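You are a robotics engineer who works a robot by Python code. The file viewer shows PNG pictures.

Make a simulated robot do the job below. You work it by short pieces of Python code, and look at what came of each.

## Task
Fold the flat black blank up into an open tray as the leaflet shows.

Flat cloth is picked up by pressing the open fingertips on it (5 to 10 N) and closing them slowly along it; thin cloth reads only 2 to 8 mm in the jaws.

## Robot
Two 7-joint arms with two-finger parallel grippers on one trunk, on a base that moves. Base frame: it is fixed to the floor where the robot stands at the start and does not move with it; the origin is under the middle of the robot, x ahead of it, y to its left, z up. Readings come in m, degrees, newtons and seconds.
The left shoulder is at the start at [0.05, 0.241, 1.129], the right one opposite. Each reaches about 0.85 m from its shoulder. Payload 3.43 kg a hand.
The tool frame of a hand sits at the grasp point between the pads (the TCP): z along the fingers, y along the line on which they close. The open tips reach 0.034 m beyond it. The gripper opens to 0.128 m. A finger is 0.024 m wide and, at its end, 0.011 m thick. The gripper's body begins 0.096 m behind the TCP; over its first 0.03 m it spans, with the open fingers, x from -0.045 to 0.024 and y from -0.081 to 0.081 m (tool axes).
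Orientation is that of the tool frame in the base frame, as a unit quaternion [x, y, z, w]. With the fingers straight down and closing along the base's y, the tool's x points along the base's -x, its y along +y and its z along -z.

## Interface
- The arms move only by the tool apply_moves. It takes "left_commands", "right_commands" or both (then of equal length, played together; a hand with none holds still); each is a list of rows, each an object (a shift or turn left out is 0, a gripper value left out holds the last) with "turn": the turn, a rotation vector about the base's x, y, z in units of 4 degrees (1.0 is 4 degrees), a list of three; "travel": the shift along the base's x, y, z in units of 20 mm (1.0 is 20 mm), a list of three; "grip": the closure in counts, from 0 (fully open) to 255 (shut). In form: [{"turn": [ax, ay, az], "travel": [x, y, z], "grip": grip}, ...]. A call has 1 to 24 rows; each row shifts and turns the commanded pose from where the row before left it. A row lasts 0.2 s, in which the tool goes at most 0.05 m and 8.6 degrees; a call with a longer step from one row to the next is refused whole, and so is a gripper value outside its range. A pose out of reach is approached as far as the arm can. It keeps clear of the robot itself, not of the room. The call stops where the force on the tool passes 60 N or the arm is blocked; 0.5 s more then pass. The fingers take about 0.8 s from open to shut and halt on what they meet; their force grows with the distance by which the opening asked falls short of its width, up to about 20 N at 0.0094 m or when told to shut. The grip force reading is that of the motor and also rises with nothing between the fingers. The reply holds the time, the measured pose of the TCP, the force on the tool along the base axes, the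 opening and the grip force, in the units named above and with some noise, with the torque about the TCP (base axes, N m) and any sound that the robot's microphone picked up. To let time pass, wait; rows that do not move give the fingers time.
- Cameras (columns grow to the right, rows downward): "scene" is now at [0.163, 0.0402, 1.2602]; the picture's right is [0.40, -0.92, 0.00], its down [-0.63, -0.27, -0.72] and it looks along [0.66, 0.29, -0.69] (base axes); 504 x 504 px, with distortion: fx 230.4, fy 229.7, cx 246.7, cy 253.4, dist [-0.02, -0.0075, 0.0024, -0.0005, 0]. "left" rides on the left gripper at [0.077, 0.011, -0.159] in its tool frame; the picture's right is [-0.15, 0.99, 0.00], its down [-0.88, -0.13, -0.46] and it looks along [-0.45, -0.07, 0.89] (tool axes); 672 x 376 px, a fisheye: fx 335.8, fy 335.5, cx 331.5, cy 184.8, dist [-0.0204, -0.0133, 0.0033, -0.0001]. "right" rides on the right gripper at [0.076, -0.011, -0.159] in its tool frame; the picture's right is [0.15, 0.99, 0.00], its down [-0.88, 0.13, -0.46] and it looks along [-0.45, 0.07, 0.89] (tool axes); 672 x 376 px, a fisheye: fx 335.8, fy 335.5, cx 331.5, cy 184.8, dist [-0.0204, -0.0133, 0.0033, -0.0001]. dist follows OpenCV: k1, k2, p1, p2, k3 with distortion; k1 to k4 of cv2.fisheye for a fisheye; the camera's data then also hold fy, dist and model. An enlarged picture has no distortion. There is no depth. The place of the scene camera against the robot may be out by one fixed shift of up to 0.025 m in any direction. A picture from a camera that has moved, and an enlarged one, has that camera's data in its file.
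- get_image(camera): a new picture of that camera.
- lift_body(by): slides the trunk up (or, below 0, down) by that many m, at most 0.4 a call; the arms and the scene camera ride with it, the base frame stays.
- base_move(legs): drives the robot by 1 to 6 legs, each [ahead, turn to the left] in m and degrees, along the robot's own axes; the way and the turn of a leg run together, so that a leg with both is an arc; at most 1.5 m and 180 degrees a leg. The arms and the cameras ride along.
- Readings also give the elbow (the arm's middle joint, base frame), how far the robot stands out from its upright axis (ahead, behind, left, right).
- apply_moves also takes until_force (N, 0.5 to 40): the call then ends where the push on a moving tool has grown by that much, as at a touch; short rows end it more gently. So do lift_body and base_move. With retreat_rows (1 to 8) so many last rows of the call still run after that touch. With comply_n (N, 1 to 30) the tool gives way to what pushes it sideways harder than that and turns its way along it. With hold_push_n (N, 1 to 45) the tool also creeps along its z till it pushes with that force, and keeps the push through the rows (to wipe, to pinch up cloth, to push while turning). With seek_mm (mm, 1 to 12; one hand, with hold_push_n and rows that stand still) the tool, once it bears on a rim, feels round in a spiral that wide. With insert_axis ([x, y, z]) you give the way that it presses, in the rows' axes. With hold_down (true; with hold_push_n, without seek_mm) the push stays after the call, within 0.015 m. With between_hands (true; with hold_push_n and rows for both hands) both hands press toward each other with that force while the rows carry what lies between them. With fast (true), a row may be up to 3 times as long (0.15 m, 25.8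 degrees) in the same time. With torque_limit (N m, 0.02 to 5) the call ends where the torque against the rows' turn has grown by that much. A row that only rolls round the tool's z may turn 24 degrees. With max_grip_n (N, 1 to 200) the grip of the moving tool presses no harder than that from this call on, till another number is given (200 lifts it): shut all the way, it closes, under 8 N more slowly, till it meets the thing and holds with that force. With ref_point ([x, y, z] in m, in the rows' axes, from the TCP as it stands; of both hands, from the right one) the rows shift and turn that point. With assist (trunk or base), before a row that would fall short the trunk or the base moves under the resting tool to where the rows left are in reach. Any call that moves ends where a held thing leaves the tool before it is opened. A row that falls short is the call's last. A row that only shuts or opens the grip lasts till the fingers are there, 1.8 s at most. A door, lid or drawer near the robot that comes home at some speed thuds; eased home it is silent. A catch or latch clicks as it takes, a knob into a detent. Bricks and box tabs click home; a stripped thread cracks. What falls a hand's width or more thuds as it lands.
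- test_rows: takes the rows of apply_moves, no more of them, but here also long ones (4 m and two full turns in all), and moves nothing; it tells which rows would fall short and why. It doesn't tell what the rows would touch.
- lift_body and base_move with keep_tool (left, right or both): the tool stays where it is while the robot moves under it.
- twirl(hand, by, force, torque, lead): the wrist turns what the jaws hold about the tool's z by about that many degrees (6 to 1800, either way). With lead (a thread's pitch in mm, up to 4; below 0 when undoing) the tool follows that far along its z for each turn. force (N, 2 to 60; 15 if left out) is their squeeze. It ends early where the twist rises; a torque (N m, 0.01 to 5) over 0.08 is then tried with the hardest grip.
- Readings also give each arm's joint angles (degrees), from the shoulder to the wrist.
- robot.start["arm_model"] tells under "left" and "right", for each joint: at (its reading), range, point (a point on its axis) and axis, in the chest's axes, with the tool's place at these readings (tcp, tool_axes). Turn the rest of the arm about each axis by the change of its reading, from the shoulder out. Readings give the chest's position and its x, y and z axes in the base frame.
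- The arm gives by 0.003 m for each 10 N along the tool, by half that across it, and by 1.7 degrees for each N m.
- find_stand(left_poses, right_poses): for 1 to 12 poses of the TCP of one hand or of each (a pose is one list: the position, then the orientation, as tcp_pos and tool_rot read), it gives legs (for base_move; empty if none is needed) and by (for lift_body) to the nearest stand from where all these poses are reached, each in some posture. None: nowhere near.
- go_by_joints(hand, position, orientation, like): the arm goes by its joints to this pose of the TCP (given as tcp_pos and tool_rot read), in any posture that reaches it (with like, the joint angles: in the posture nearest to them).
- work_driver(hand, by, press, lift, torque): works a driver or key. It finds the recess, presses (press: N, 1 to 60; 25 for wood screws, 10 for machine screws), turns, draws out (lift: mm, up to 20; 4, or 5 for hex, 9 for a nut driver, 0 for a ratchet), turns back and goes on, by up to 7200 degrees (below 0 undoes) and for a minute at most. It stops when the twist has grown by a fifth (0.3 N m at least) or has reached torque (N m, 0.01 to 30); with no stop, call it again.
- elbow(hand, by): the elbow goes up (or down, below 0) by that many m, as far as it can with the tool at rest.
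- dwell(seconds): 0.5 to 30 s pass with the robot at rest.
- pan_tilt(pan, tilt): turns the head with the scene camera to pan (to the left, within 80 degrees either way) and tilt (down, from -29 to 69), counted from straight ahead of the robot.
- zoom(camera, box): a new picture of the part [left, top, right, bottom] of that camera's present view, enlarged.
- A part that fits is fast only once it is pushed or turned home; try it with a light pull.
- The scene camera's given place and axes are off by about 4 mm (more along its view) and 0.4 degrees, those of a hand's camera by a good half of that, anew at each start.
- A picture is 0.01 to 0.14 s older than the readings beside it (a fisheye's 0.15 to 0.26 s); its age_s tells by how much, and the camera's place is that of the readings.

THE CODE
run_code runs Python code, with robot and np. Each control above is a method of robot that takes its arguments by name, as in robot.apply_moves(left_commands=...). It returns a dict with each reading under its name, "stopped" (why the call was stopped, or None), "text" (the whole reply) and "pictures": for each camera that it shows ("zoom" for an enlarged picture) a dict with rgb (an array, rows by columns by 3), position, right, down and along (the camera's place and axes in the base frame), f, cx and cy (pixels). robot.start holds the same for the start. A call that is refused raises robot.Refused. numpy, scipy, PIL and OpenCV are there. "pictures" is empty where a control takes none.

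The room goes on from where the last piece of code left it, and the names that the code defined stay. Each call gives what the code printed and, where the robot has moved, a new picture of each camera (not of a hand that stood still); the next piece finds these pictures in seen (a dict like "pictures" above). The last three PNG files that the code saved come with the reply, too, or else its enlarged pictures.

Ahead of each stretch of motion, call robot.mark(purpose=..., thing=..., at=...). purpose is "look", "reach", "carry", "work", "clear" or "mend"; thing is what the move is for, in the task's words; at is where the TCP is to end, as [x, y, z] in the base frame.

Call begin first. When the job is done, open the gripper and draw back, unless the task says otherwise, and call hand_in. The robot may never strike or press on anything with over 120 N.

Request:
begin()

```text
The code runs in /workdir/runs/start0.
clock: 0.0
left_tcp_pos: [0.3107, 0.3656, 1.0771]
left_tool_rot: [0.0, 1.0, 0.0, 0.0]
left_ft_force: [-0.3, 0.8, 0.5]
left_torque: [0.01, 0.03, 0.02]
left_grip_width: 0.1279
left_grip_force: 0.1
left_joint angles: [9.2, 121.6, 10.8, 119.4, 127.2, -91.1, 30.3]
left_elbow: [0.0439, 0.5027, 1.2964]
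right_tcp_pos: [0.4372, -0.049, 1.0419]
right_tool_rot: [0.0, 1.0, 0.0, 0.001]
right_ft_force: [-0.4, -0.4, 0.0]
right_torque: [0.0, -0.03, 0.02]
right_grip_width: 0.1283
right_grip_force: 0.2
right_joint angles: [102.9, 19.0, -79.4, 90.6, -77.2, 104.4, -105.6]
right_elbow: [0.3394, -0.3227, 1.197]
trunk travel left (down, up): [-0.3, 0.101]
robot x, y, heading: [0.0005, -0.0015, 0.0]
stands out: [0.483, 0.28, 0.578, 0.386]
chest position: [0.0002, -0.001, 1.1288]
chest axes: [[1.0, 0.0, 0.0], [0.0, 1.0, 0.0], [0.0, 0.0, 1.0]]
head pan, tilt: [23.4, 43.7]
at 0 s; pictures: scene, right, left
```

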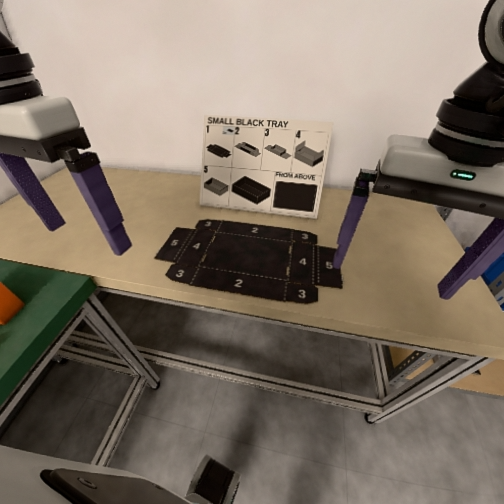

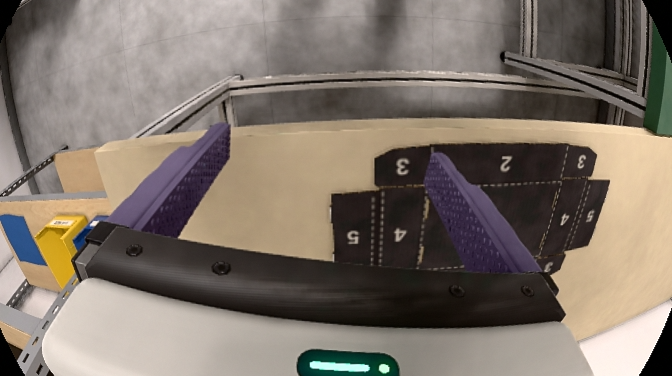

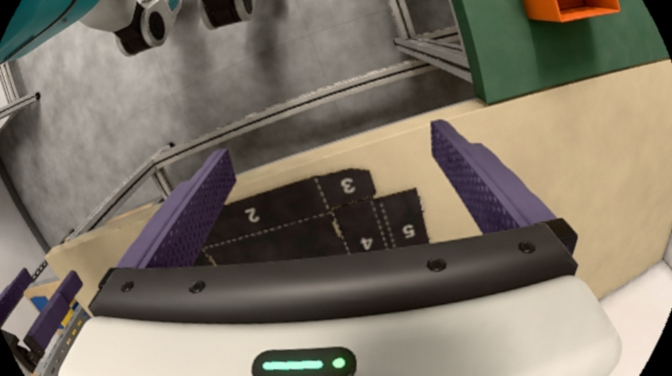

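```python
from PIL import Image
import cv2
def save(p,name):
    Image.fromarray(np.asarray(p['rgb']).astype(np.uint8)).save(name)
z1=robot.zoom(camera='scene',box=[195,105,340,225])
z2=robot.zoom(camera='scene',box=[145,190,355,330])
save(z1['pictures']['zoom'],'z1.png');save(z2['pictures']['zoom'],'z2.png')
print(z1['text'],z2['text'])
print(robot.start.keys())
print({k:v for k,v in robot.start['pictures']['scene'].items() if k!='rgb'})
print(robot.start['arm_model'])
```

```text
3.42 times; it has an f, cx and cy of its own 2.38 times; it has an f, cx and cy of its own
dict_keys(['stopped', 'text', 'clock', 'left_tcp_pos', 'left_tool_rot', 'left_ft_force', 'left_torque', 'left_grip_width', 'left_grip_force', 'left_joint angles', 'left_elbow', 'right_tcp_pos', 'right_tool_rot', 'right_ft_force', 'right_torque', 'right_grip_width', 'right_grip_force', 'right_joint angles', 'right_elbow', 'trunk travel left (down, up)', 'robot x, y, heading', 'stands out', 'chest position', 'chest axes', 'head pan, tilt', 'pictures', 'arm_model'])
{'position': array([0.163 , 0.0402, 1.2602]), 'right': array([ 0.3968, -0.9179,  0.    ]), 'down': array([-0.6343, -0.2742, -0.7228]), 'along': array([ 0.6635,  0.2868, -0.691 ]), 'f': 230.4, 'cx': 246.7, 'cy': 253.4, 'fy': 229.7, 'dist': array([-0.02  , -0.0075,  0.0024, -0.0005,  0.    ]), 'model': 'radial', 'age_s': 0.043}
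{'left': {'at': [9.23, 121.56, 10.76, 119.43, 127.18, -91.11, 30.3], 'range': [[-66.0, 170.0], [-23.0, 147.0], [-147.0, 147.0], [2.0, 144.0], [-164.0, 164.0], [-115.0, 115.0], [-172.0, 172.0]], 'point': [[0.05, 0.1768, 0.0], [0.05, 0.2412, 0.0], [0.0422, 0.3204, 0.048], [0.0429, 0.5034, 0.1664], [0.1336, 0.4689, 0.1804], [0.3098, 0.3661, 0.1846], [0.3098, 0.3661, 0.1296]], 'axis': [[0.0, -1.0, 0.0], [0.9871, 0.0, 0.1604], [0.0839, -0.8521, -0.5166], [0.3185, 0.5141, -0.7964], [-0.8636, 0.5037, -0.0202], [-0.5038, -0.8638, -0.0003], [-0.0008, 0.0001, 1.0]], 'slides': [False, False, False, False, False, False, False], 'tcp': [0.3099, 0.3661, -0.0514], 'tool_axes': [[-1.0, -0.0008, -0.0008], [-0.0008, 1.0, -0.0001], [0.0008, -0.0001, -1.0]]}, 'right': {'at': [102.91, 18.96, -79.4, 90.64, -77.23, 104.38, -105.56], 'range': [[-66.0, 170.0], [-23.0, 147.0], [-147.0, 147.0], [2.0, 144.0], [-164.0, 164.0], [-115.0, 115.0], [-172.0, 172.0]], 'point': [[0.05, -0.1767, 0.0], [0.05, -0.2411, 0.0], [0.1357, -0.2714, 0.0197], [0.3412, -0.3233, 0.0705], [0.3846, -0.24, 0.0987], [0.4376, -0.0496, 0.1493], [0.4376, -0.0496, 0.0943]], 'axis': [[0.0, -1.0, 0.0], [0.2235, 0.0, -0.9747], [0.9218, -0.3249, 0.2114], [-0.2779, -0.174, 0.9447], [0.2598, 0.9332, 0.2483], [-0.9633, 0.2683, 0.0], [0.0, 0.0, -1.0]], 'slides': [False, False, False, False, False, False, False], 'tcp': [0.4376, -0.0496, -0.0867], 'tool_axes': [[-1.0, 0.0, 0.0], [0.0, 1.0, 0.0], [0.0, 0.0, -1.0]]}}
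at 0 s; pictures: z1.png, z2.png
```

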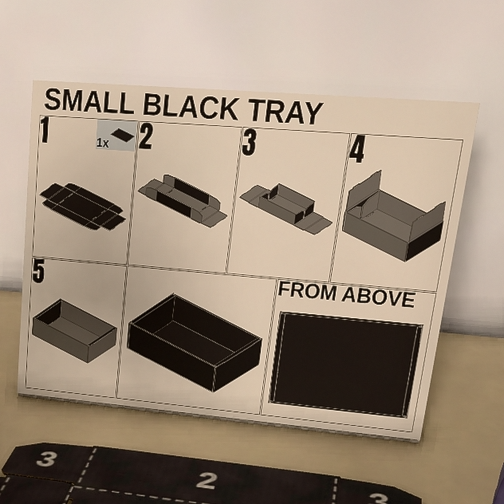

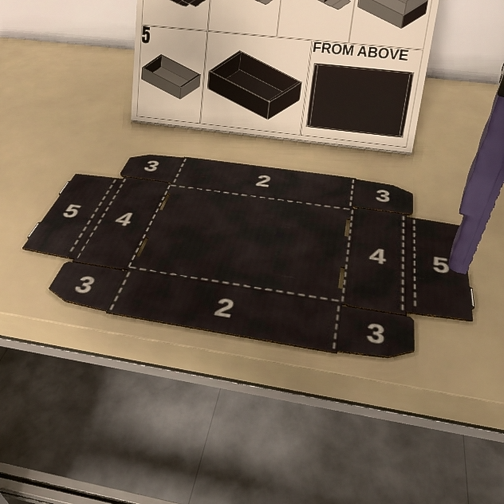

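```python
def zz(cam,box,name,scale=None):
    r=robot.zoom(camera=cam,box=box)
    p=r['pictures']['zoom']
    im=Image.fromarray(np.asarray(p['rgb']).astype(np.uint8))
    if scale: im=im.resize((int(im.width*scale),int(im.height*scale)),Image.LANCZOS)
    im.save(name)
    return p
za=zz('scene',[198,120,268,190],'a.png',2)
zb=zz('scene',[260,120,330,190],'b.png',2)
zc=zz('scene',[198,155,280,225],'c.png',2)
```

```text
at 0 s; pictures: a.png, b.png, c.png
```

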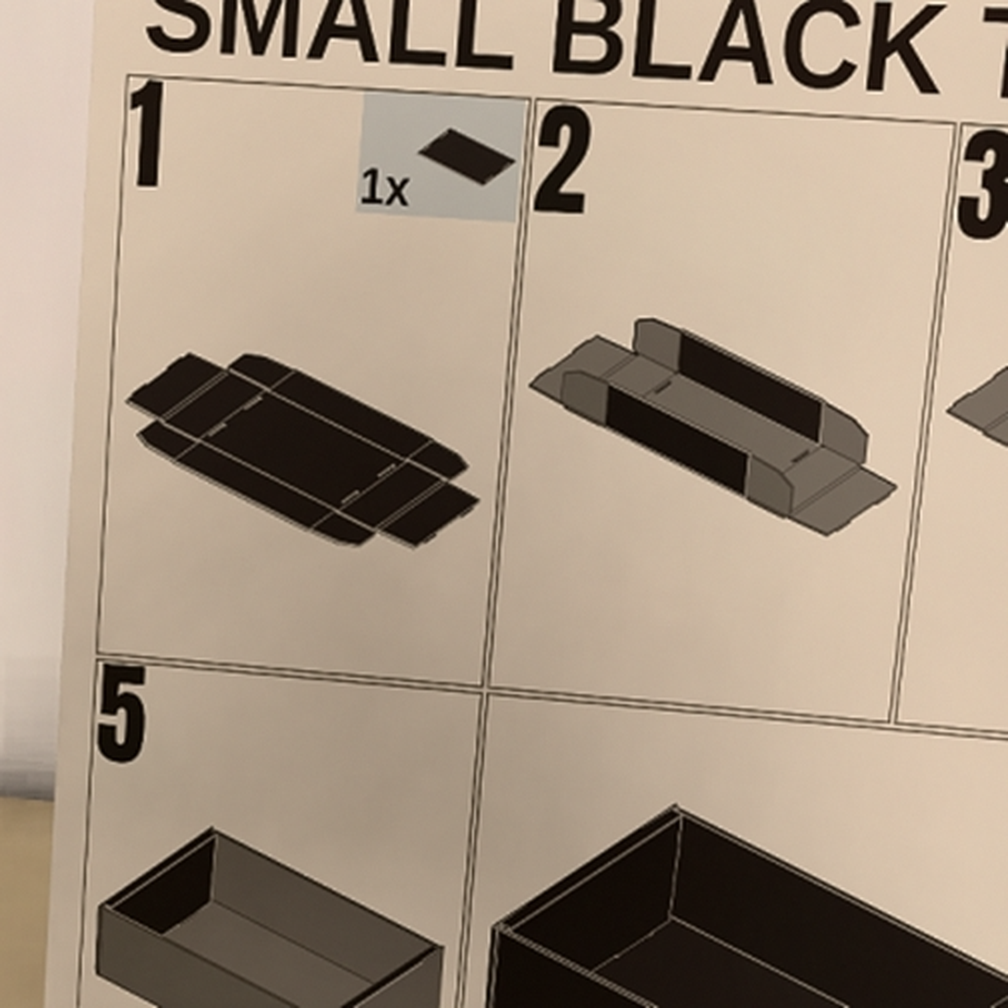

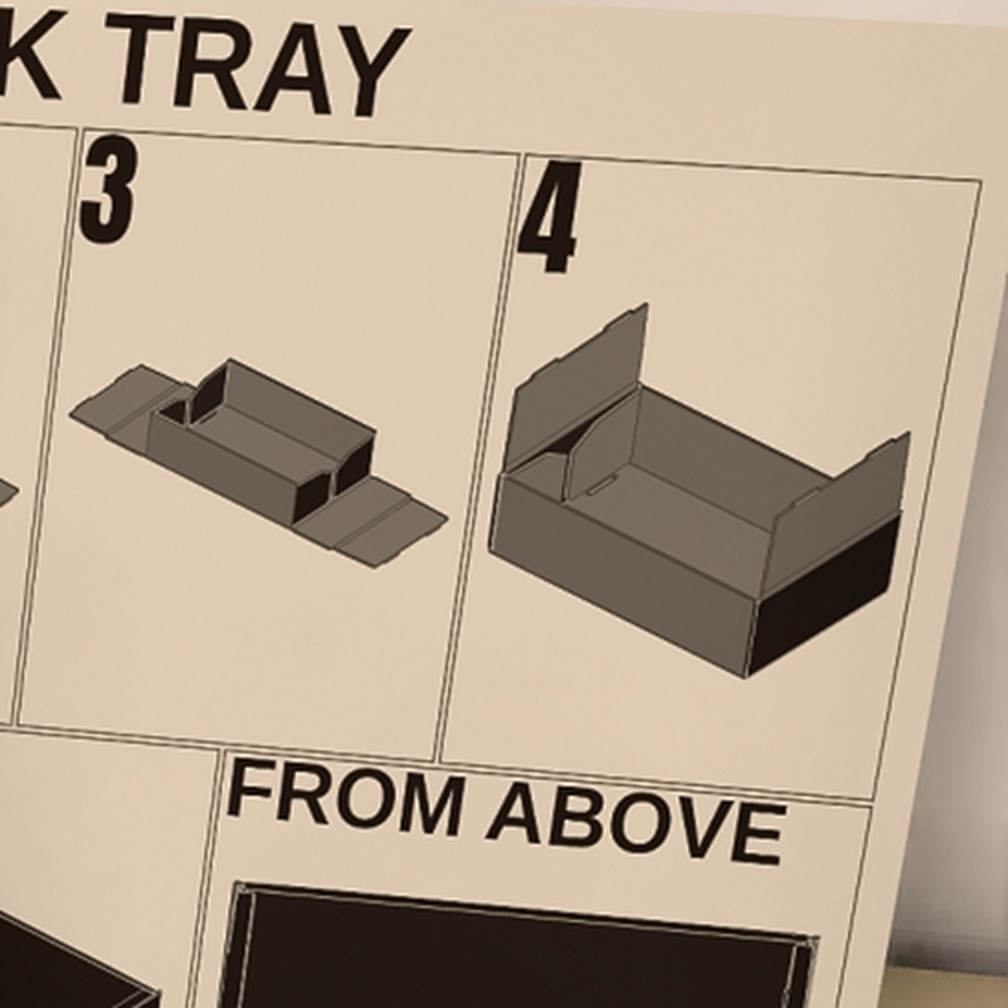

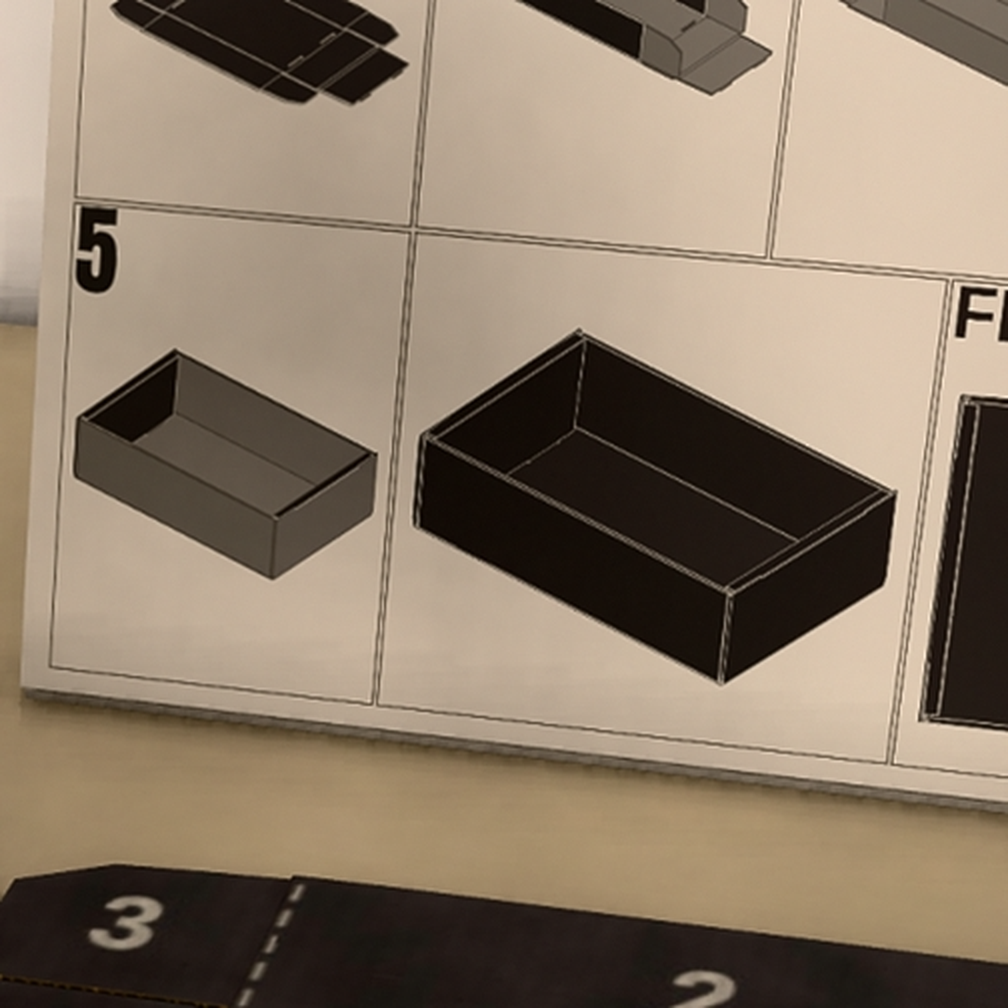

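```python
S1=zz('scene',[150,200,260,310],'a.png',2)
S2=zz('scene',[245,205,355,315],'b.png',2)
R1=zz('right',[320,120,480,280],'c.png',2)
for p in (S1,S2,R1): print({k:v for k,v in p.items() if k!='rgb'},p['rgb'].shape)
```

```text
{'position': array([0.163 , 0.0402, 1.2602]), 'right': array([ 0.3968, -0.9179,  0.    ]), 'down': array([-0.6343, -0.2742, -0.7228]), 'along': array([ 0.6635,  0.2868, -0.691 ]), 'f': 1047.4, 'cx': 442.7, 'cy': 245.4, 'age_s': 0.043} (504, 504, 3)
{'position': array([0.163 , 0.0402, 1.2602]), 'right': array([ 0.3968, -0.9179,  0.    ]), 'down': array([-0.6343, -0.2742, -0.7228]), 'along': array([ 0.6635,  0.2868, -0.691 ]), 'f': 1045.5, 'cx': 8.3, 'cy': 222.6, 'age_s': 0.043} (504, 504, 3)
{'position': array([ 0.3622, -0.0605,  1.1998]), 'right': array([-1.456e-01,  9.893e-01,  3.000e-04]), 'down': array([0.8809, 0.1295, 0.4553]), 'along': array([ 0.4504,  0.0666, -0.8904]), 'f': 1274.7, 'cx': 44.9, 'cy': 269.2, 'age_s': 0.183} (672, 672, 3)
at 0 s; pictures: a.png, b.png, c.png
```

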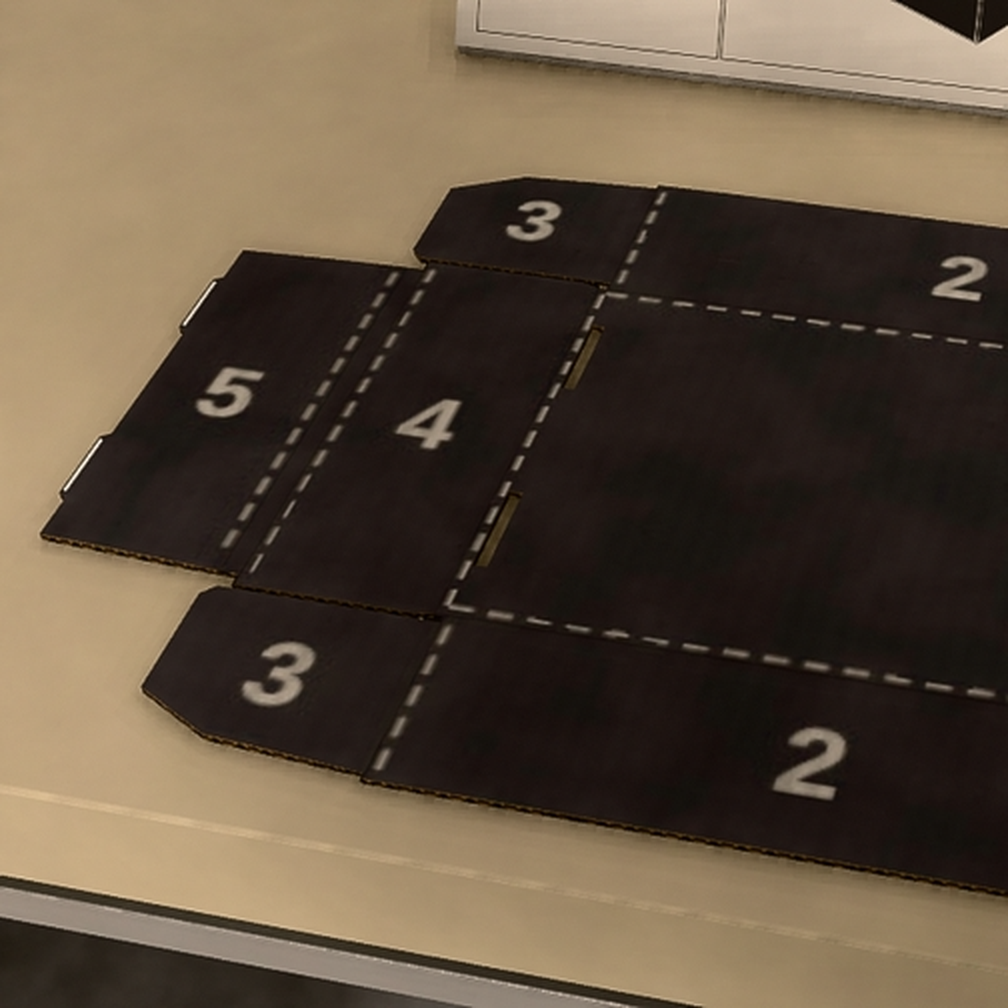

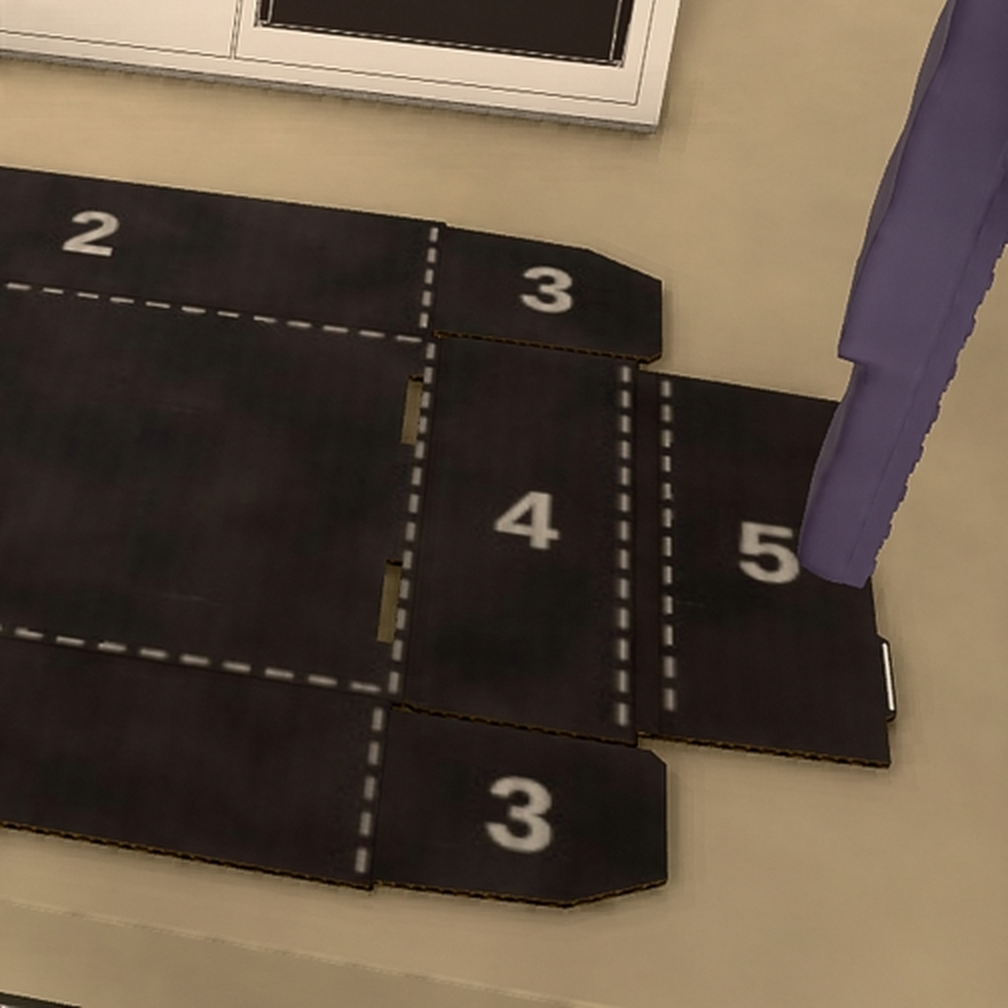

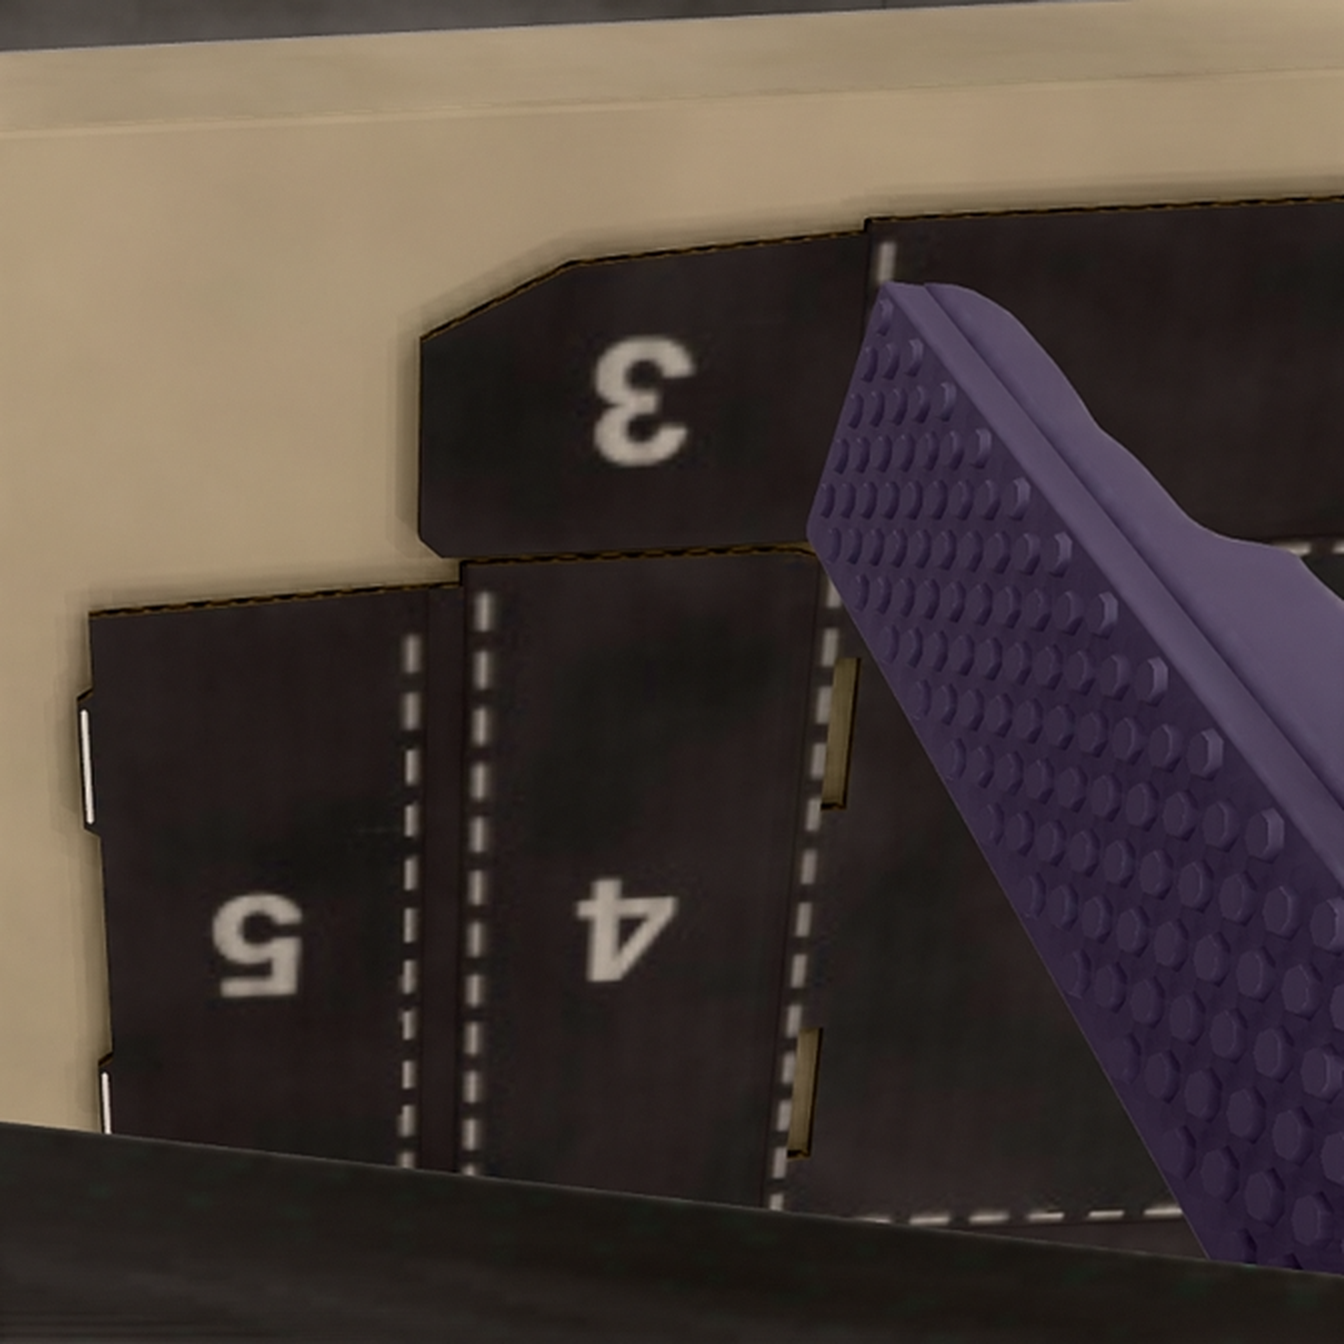

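```python
R2=zz('right',[470,125,630,285],'a.png',2)
L1=zz('left',[290,140,450,300],'b.png',2)
L2=zz('left',[170,150,330,310],'c.png',2)
for p in (R2,L1,L2): print({k:v for k,v in p.items() if k!='rgb'},p['rgb'].shape)
```

```text
{'position': array([ 0.3622, -0.0605,  1.1998]), 'right': array([-1.456e-01,  9.893e-01,  3.000e-04]), 'down': array([0.8809, 0.1295, 0.4553]), 'along': array([ 0.4504,  0.0666, -0.8904]), 'f': 724.5, 'cx': -319.0, 'cy': 264.9, 'age_s': 0.183} (672, 672, 3)
{'position': array([0.2334, 0.3779, 1.2352]), 'right': array([ 0.1455,  0.9893, -0.0013]), 'down': array([ 0.8804, -0.1289,  0.4564]), 'along': array([ 0.4513, -0.0676, -0.8898]), 'f': 1298.9, 'cx': 168.7, 'cy': 182.6, 'age_s': 0.246} (672, 672, 3)
{'position': array([0.2334, 0.3779, 1.2352]), 'right': array([ 0.1455,  0.9893, -0.0013]), 'down': array([ 0.8804, -0.1289,  0.4564]), 'along': array([ 0.4513, -0.0676, -0.8898]), 'f': 1215.0, 'cx': 677.3, 'cy': 142.4, 'age_s': 0.246} (672, 672, 3)
at 0 s; pictures: a.png, b.png, c.png
```

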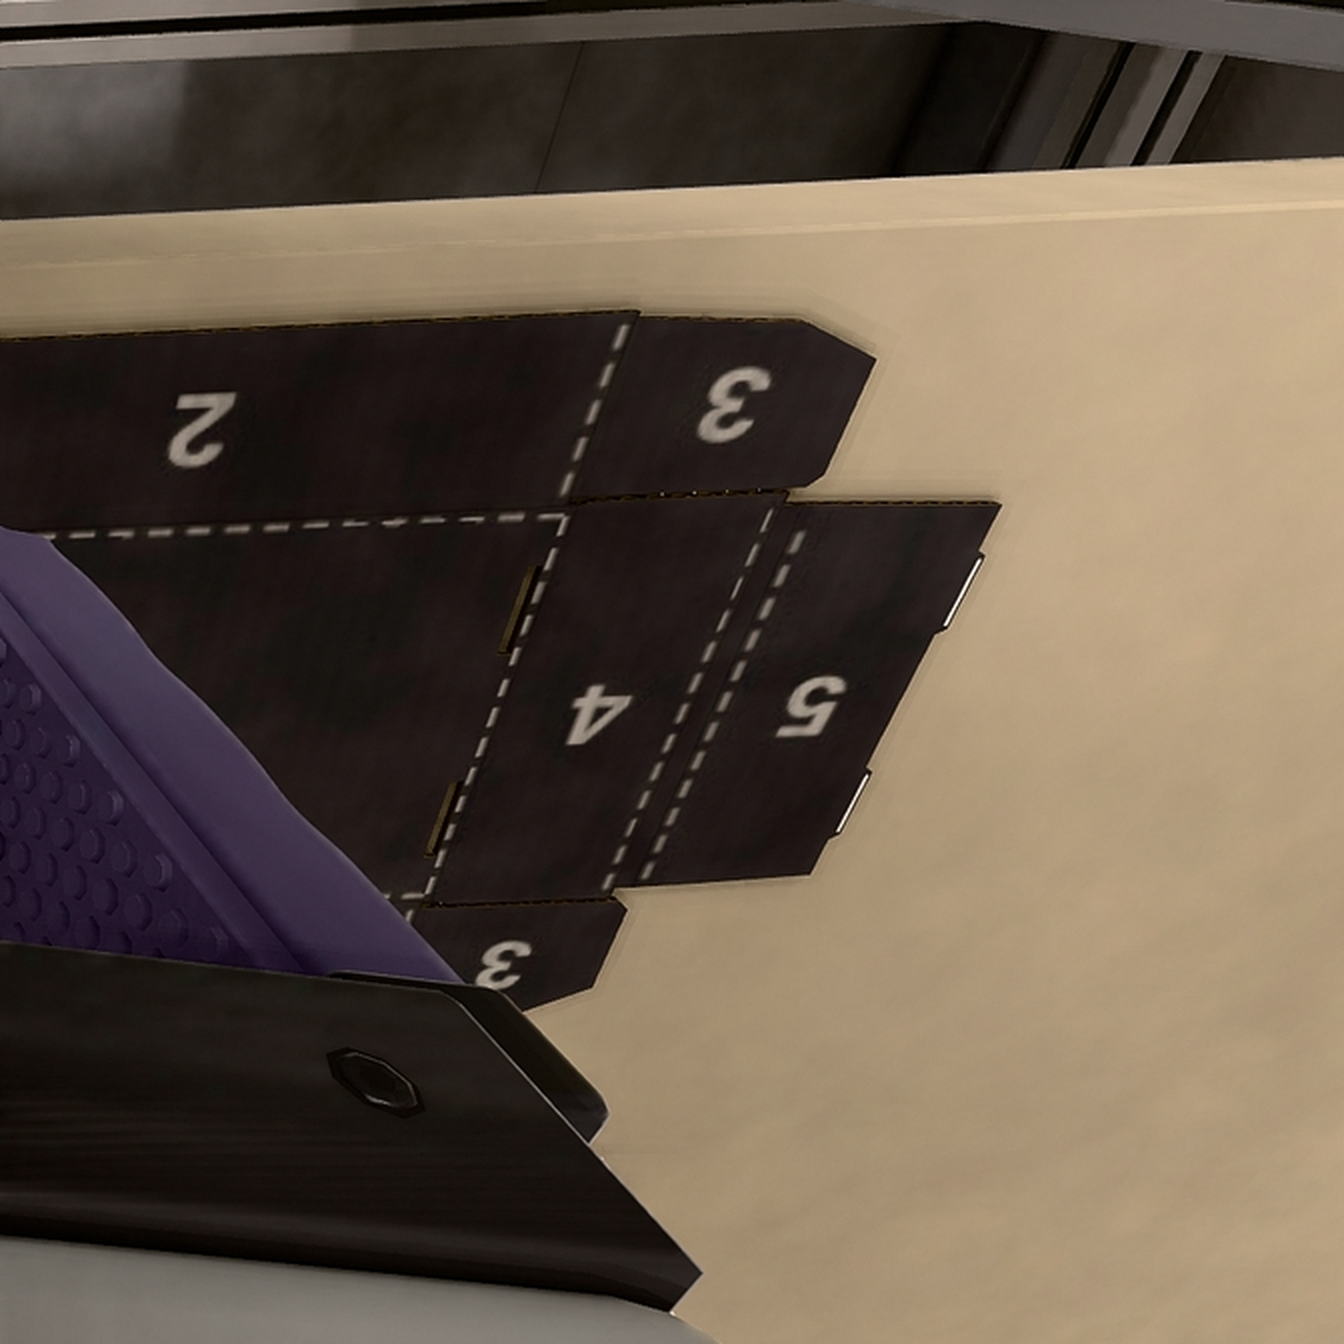

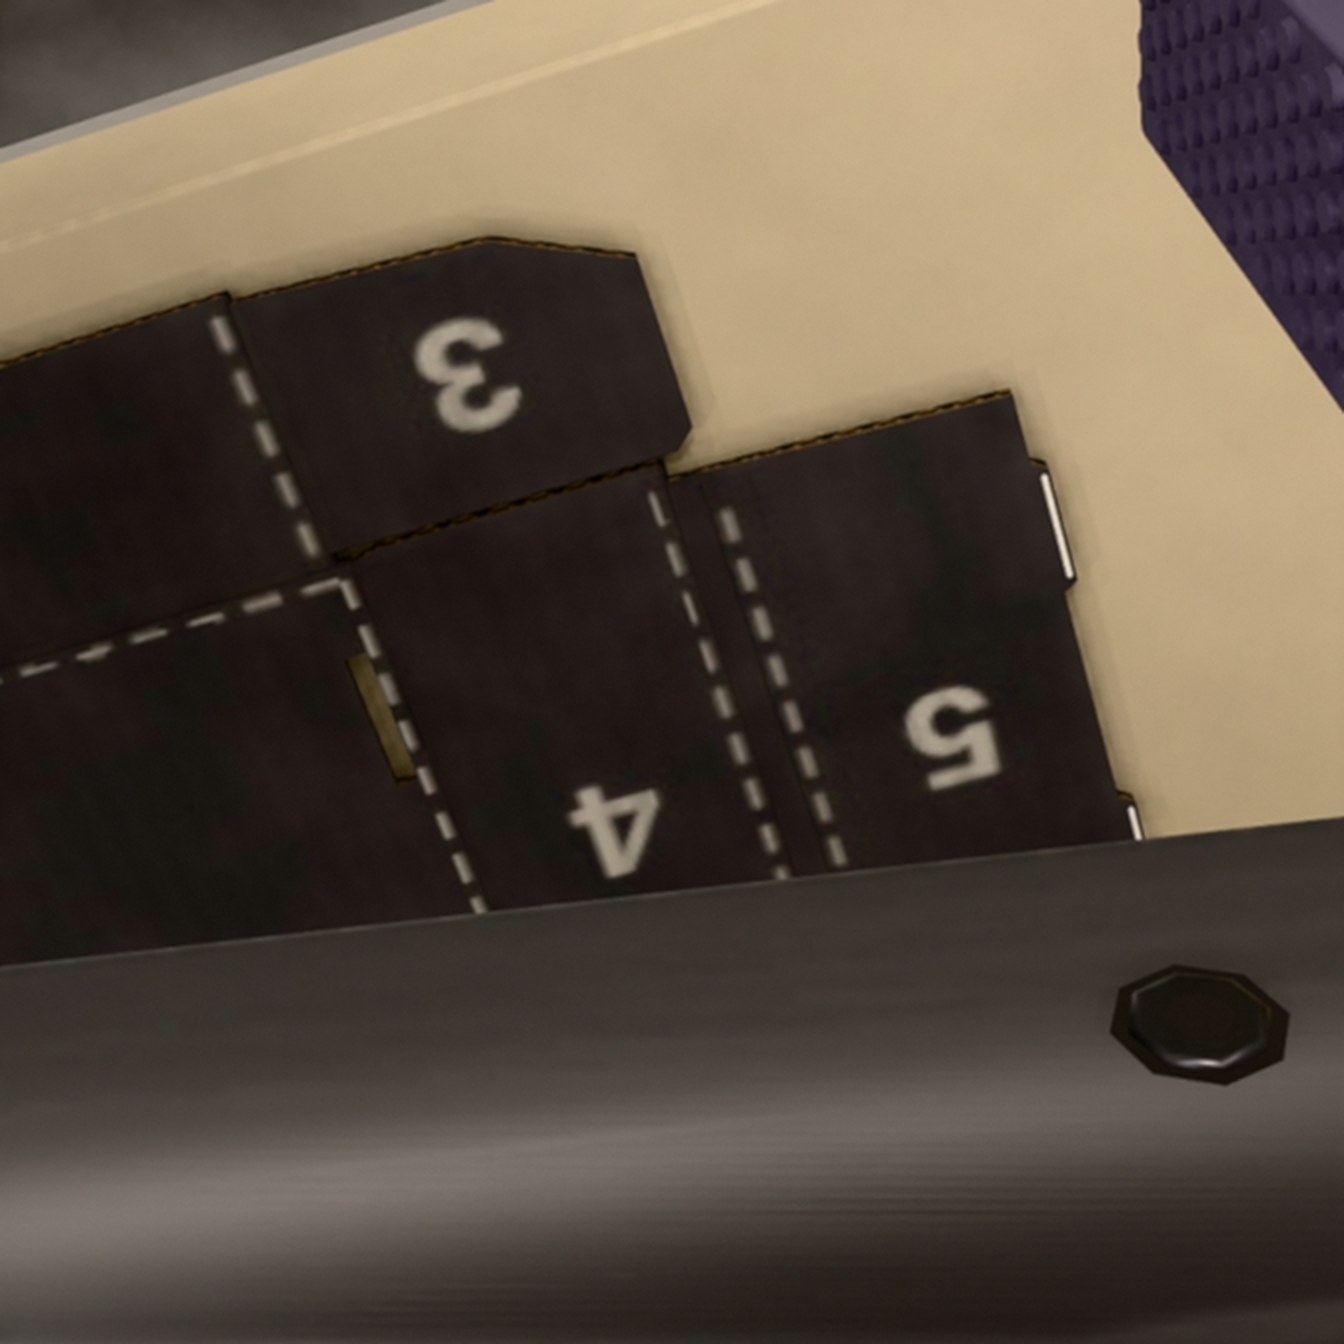

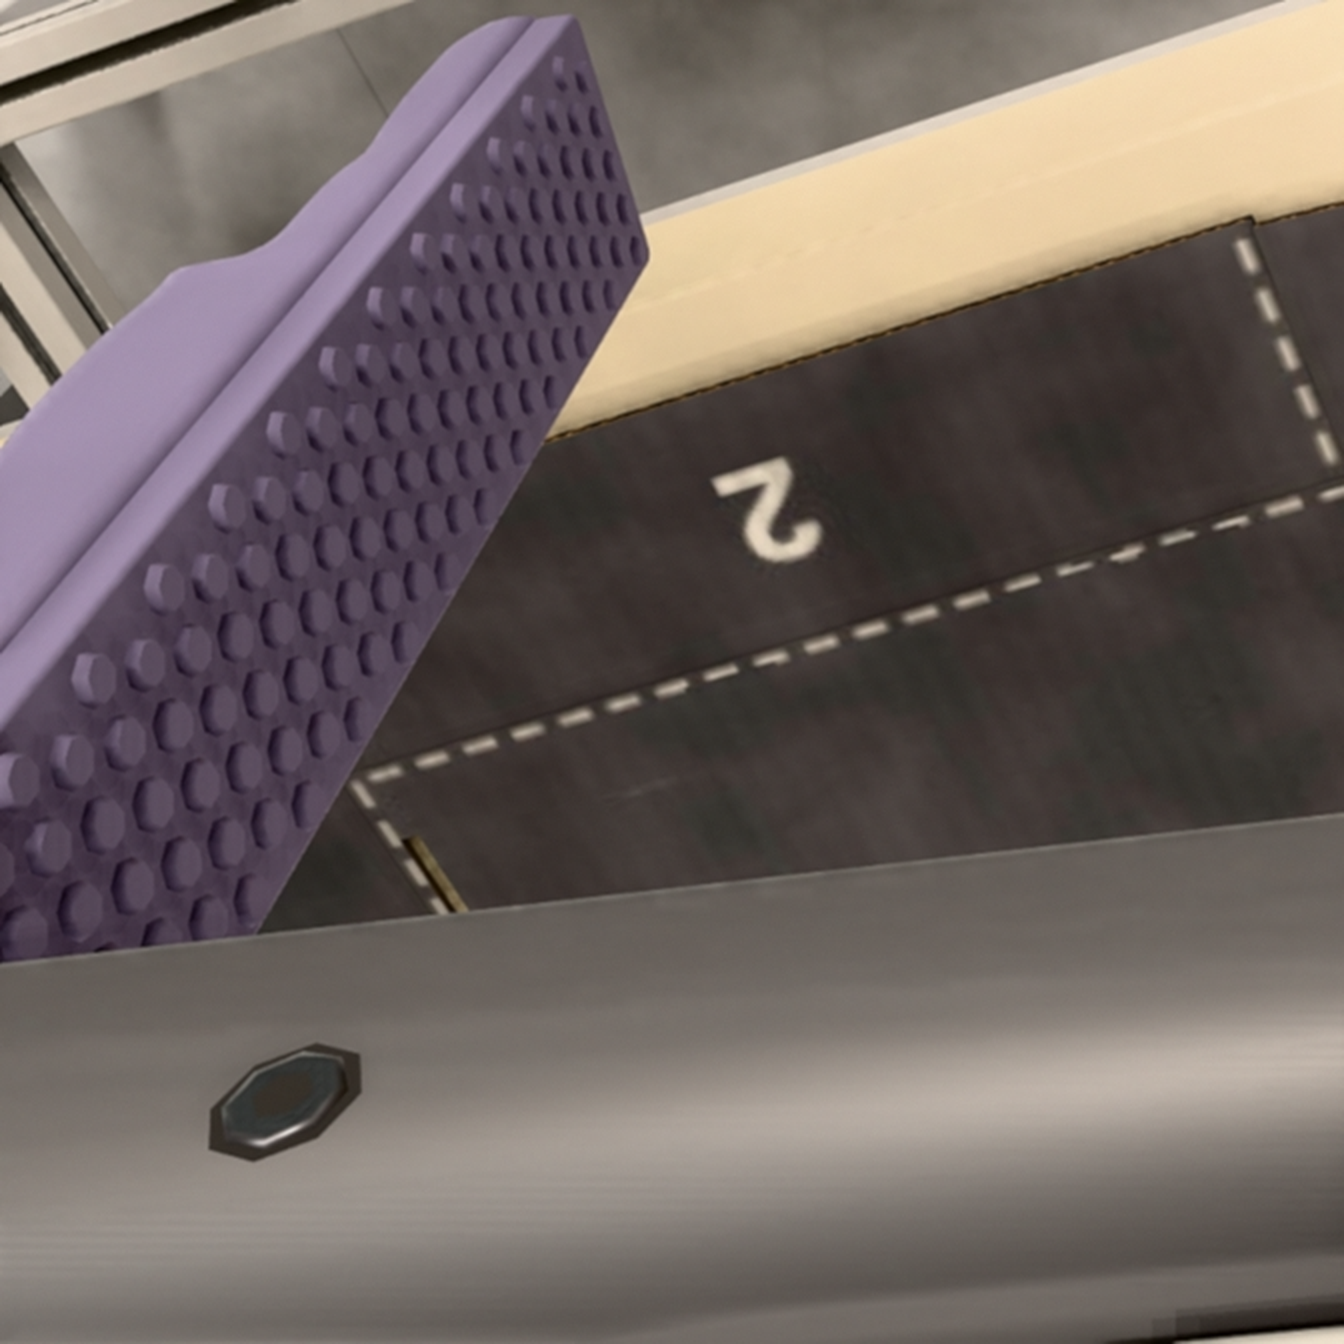

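```python
np.set_printoptions(precision=4,suppress=True,linewidth=150)
def ray(p,u,v,s=2):
    u=(u+0.5)/s-0.5; v=(v+0.5)/s-0.5
    d=p['along']+p['right']*(u-p['cx'])/p['f']+p['down']*(v-p['cy'])/p['f']
    return np.array(p['position']),d/np.linalg.norm(d)
def tri(*rs):
    A=np.zeros((3,3));b=np.zeros(3)
    for o,d in rs:
        M=np.eye(3)-np.outer(d,d);A+=M;b+=M@o
    x=np.linalg.solve(A,b)
    return x,[round(float(np.linalg.norm(np.cross(x-o,d))),4) for o,d in rs]
def onz(r,z):
    o,d=r;return o+d*(z-o[2])/d[2]
pts={'baseNL':((563,517),(342,581),(450,606)),
'5NL':((1000,504),(1011,394),(41,535)),
'earNLtip':((876,360),(636,257),(142,689)),
'wallNL':((640,313),(229,295),(361,776)),
'4NL':((787,493),(664,461),(234,583))}
for k,(r,l,s) in pts.items():
    print(k,tri(ray(R2,*r),ray(L1,*l)),tri(ray(R2,*r),ray(L1,*l),ray(S1,*s)))
```

```text
baseNL (array([0.506 , 0.3385, 0.7954]), [0.0016, 0.0016]) (array([0.5074, 0.3369, 0.7956]), [0.0019, 0.0031, 0.0038])
5NL (array([0.4827, 0.4714, 0.7948]), [0.0011, 0.0011]) (array([0.4837, 0.4704, 0.7951]), [0.001, 0.0023, 0.0025])
earNLtip (array([0.444 , 0.4032, 0.7954]), [0.0018, 0.0018]) (array([0.445, 0.402, 0.795]), [0.0019, 0.0026, 0.0027])
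wallNL (array([0.4407, 0.3267, 0.7951]), [0.0017, 0.0017]) (array([0.4421, 0.3252, 0.7951]), [0.0018, 0.0031, 0.0035])
4NL (array([0.4887, 0.4045, 0.794 ]), [0.0015, 0.0015]) (array([0.4901, 0.4031, 0.7944]), [0.0013, 0.0031, 0.0035])
at 0 s; pictures: none, as the robot has not moved
```

```python
def proj(p,P):
    P=np.asarray(P,float);d=P-np.array(p['position'])
    x=d@p['right'];y=d@p['down'];z=d@p['along']
    if p.get('model')=='radial':
        k1,k2,p1,p2,k3=p['dist'];a=x/z;b=y/z;r2=a*a+b*b;g=1+k1*r2+k2*r2**2+k3*r2**3
        aa=a*g+2*p1*a*b+p2*(r2+2*a*a);bb=b*g+p1*(r2+2*b*b)+2*p2*a*b
        return np.stack([p['cx']+p['f']*aa,p['cy']+p['fy']*bb],-1)
    if p.get('model')=='fisheye':
        k=p['dist'];r=np.hypot(x,y);t=np.arctan2(r,z);td=t*(1+k[0]*t**2+k[1]*t**4+k[2]*t**6+k[3]*t**8)
        return np.stack([p['cx']+p['f']*td*x/r,p['cy']+p['fy']*td*y/r],-1)
    return np.stack([p['cx']+p['f']*x/z,p['cy']+p['f']*y/z],-1)
ZT=0.795
Sp={'earNLtip':(S1,142,689),'wallNL':(S1,361,776),'4NL':(S1,234,583),'5NL':(S1,41,535),'5FL':(S1,245,251),'earFLtip':(S1,452,187),'wallFL':(S1,659,185),'baseFL':(S1,604,294),'baseNL':(S1,450,606),
'wallFR':(S2,444,223),'baseFR':(S2,431,341),'baseNR':(S2,393,691),'wallNR':(S2,372,885),'earNRtip':(S2,666,879),'5NR':(S2,890,762),'4NR':(S2,636,742),'earFRtip':(S2,661,281)}
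W={}
for k,(p,u,v) in Sp.items():
    W[k]=onz(ray(p,u,v),ZT);print(k,W[k])
for k,(p,u,v) in {'wallNR':(R1,866,222),'earNRtip':(R1,421,342),'5NR':(R1,90,615),'4NR':(R1,461,565),'baseNL':(R2,563,517),'baseFL':(R2,430,895),'5FL':(R2,810,874),'earFLtip':(R2,592,987),'baseFR':(R1,775,1226)}.items():
    print('R',k,onz(ray(p,u,v),ZT))
print('L baseNR',onz(ray(L2,355,779),ZT))
print('leaflet',onz(ray(S1,457,53),ZT-0.003),onz(ray(S2,657,130),ZT-0.003))
print('table edge',onz(ray(R1,0,135),ZT-0.003),onz(ray(R2,1340,200),ZT-0.003), onz(ray(S1,0,790),ZT-0.003),onz(ray(S2,700,1000),ZT-0.003))
print(robot.start['pictures']['left'].get('model'))
```

```text
earNLtip [0.4465 0.3998 0.795 ]
wallNL [0.4447 0.3229 0.795 ]
4NL [0.4928 0.401  0.795 ]
5NL [0.486  0.4693 0.795 ]
5FL [0.6334 0.4985 0.795 ]
earFLtip [0.6976 0.4504 0.795 ]
wallFL [0.7299 0.379  0.795 ]
baseFL [0.6632 0.3659 0.795 ]
baseNL [0.5108 0.3349 0.795 ]
wallFR [0.7782 0.1376 0.795 ]
baseFR [0.7127 0.1246 0.795 ]
baseNR [0.559  0.0939 0.795 ]
wallNR [0.4928 0.0807 0.795 ]
earNRtip [0.5255 0.0098 0.795 ]
5NR [ 0.5892 -0.0399  0.795 ]
4NR [0.5682 0.0263 0.795 ]
earFRtip [0.7761 0.0591 0.795 ]
R wallNR [0.489  0.0898 0.795 ]
R earNRtip [0.5212 0.0204 0.795 ]
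R 5NR [ 0.5823 -0.028   0.795 ]
R 4NR [0.5625 0.0363 0.795 ]
R baseNL [0.5078 0.3401 0.795 ]
R baseFL [0.657  0.3717 0.795 ]
R 5FL [0.6282 0.5014 0.795 ]
R earFLtip [0.6899 0.4528 0.795 ]
R baseFR [0.7043 0.1331 0.795 ]
L baseNR [0.5486 0.1011 0.795 ]
leaflet [0.7832 0.5018 0.792 ] [0.8716 0.0783 0.792 ]
table edge [ 0.4961 -0.0558  0.792 ] [0.3831 0.5087 0.792 ] [0.4019 0.4151 0.792 ] [ 0.4945 -0.0052  0.792 ]
fisheye
at 0 s; pictures: none, as the robot has not moved
```

```python
from scipy.spatial.transform import Rotation as Rot
from PIL import ImageDraw
# blank frame: a = away from robot (short axis), b = to the left (long axis)
BL={'c':np.array([0.6050,0.2355]),'th':np.radians(11.4)}
def BM(bl=None):
    bl=bl or BL
    c,s=np.cos(bl['th']),np.sin(bl['th']);return np.array([[c,-s,0],[s,c,0],[0,0,1]])
def b2w(p,bl=None):
    bl=bl or BL
    return np.asarray(p,float)@BM(bl).T+np.array([bl['c'][0],bl['c'][1],0])
def w2b(p,bl=None):
    bl=bl or BL
    return (np.asarray(p,float)-np.array([bl['c'][0],bl['c'][1],0]))@BM(bl)
def rect(ps,z,ar=(-0.2,0.3),br=(-0.3,0.3),res=0.0004,shift=None,grid=0.05):
    A=np.arange(ar[1],ar[0],-res);B=np.arange(br[1],br[0],-res)
    aa,bb=np.meshgrid(A,B,indexing='ij')
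    P=b2w(np.stack([aa,bb,np.full_like(aa,z)],-1))
    if shift is not None:P=P-shift
    out=np.zeros(aa.shape+(3,),np.uint8)
    for p in ps:
        uv=proj(p,P).astype(np.float32);h,w=p['rgb'].shape[:2]
        m=(uv[...,0]>=0)&(uv[...,0]<=w-1)&(uv[...,1]>=0)&(uv[...,1]<=h-1)
        im=cv2.remap(np.ascontiguousarray(p['rgb']).astype(np.uint8),uv[...,0],uv[...,1],cv2.INTER_CUBIC)
        out[m]=im[m]
    out=(255*(out/255.)**0.7).astype(np.uint8)
    im=Image.fromarray(out);d=ImageDraw.Draw(im)
    if grid:
        for a in np.arange(np.ceil(ar[0]/grid)*grid,ar[1],grid):
            for b in np.arange(np.ceil(br[0]/grid)*grid,br[1],grid):
                x=(br[1]-b)/res;y=(ar[1]-a)/res
                d.line([x-4,y,x+4,y],fill=(255,0,0));d.line([x,y-4,x,y+4],fill=(255,0,0))
            d.text((2,(ar[1]-a)/res),'%d'%round(a*1000),fill=(0,255,255))
        for b in np.arange(np.ceil(br[0]/grid)*grid,br[1],grid): d.text(((br[1]-b)/res,2),'%d'%round(b*1000),fill=(0,255,255))
    return im
rect([z2['pictures']['zoom'],S1,S2],ZT).save('a.png')
rect([R1,R2],ZT).save('b.png')
rect([L2,L1],ZT).save('c.png')
```

```text
at 0 s; pictures: a.png, b.png, c.png
```

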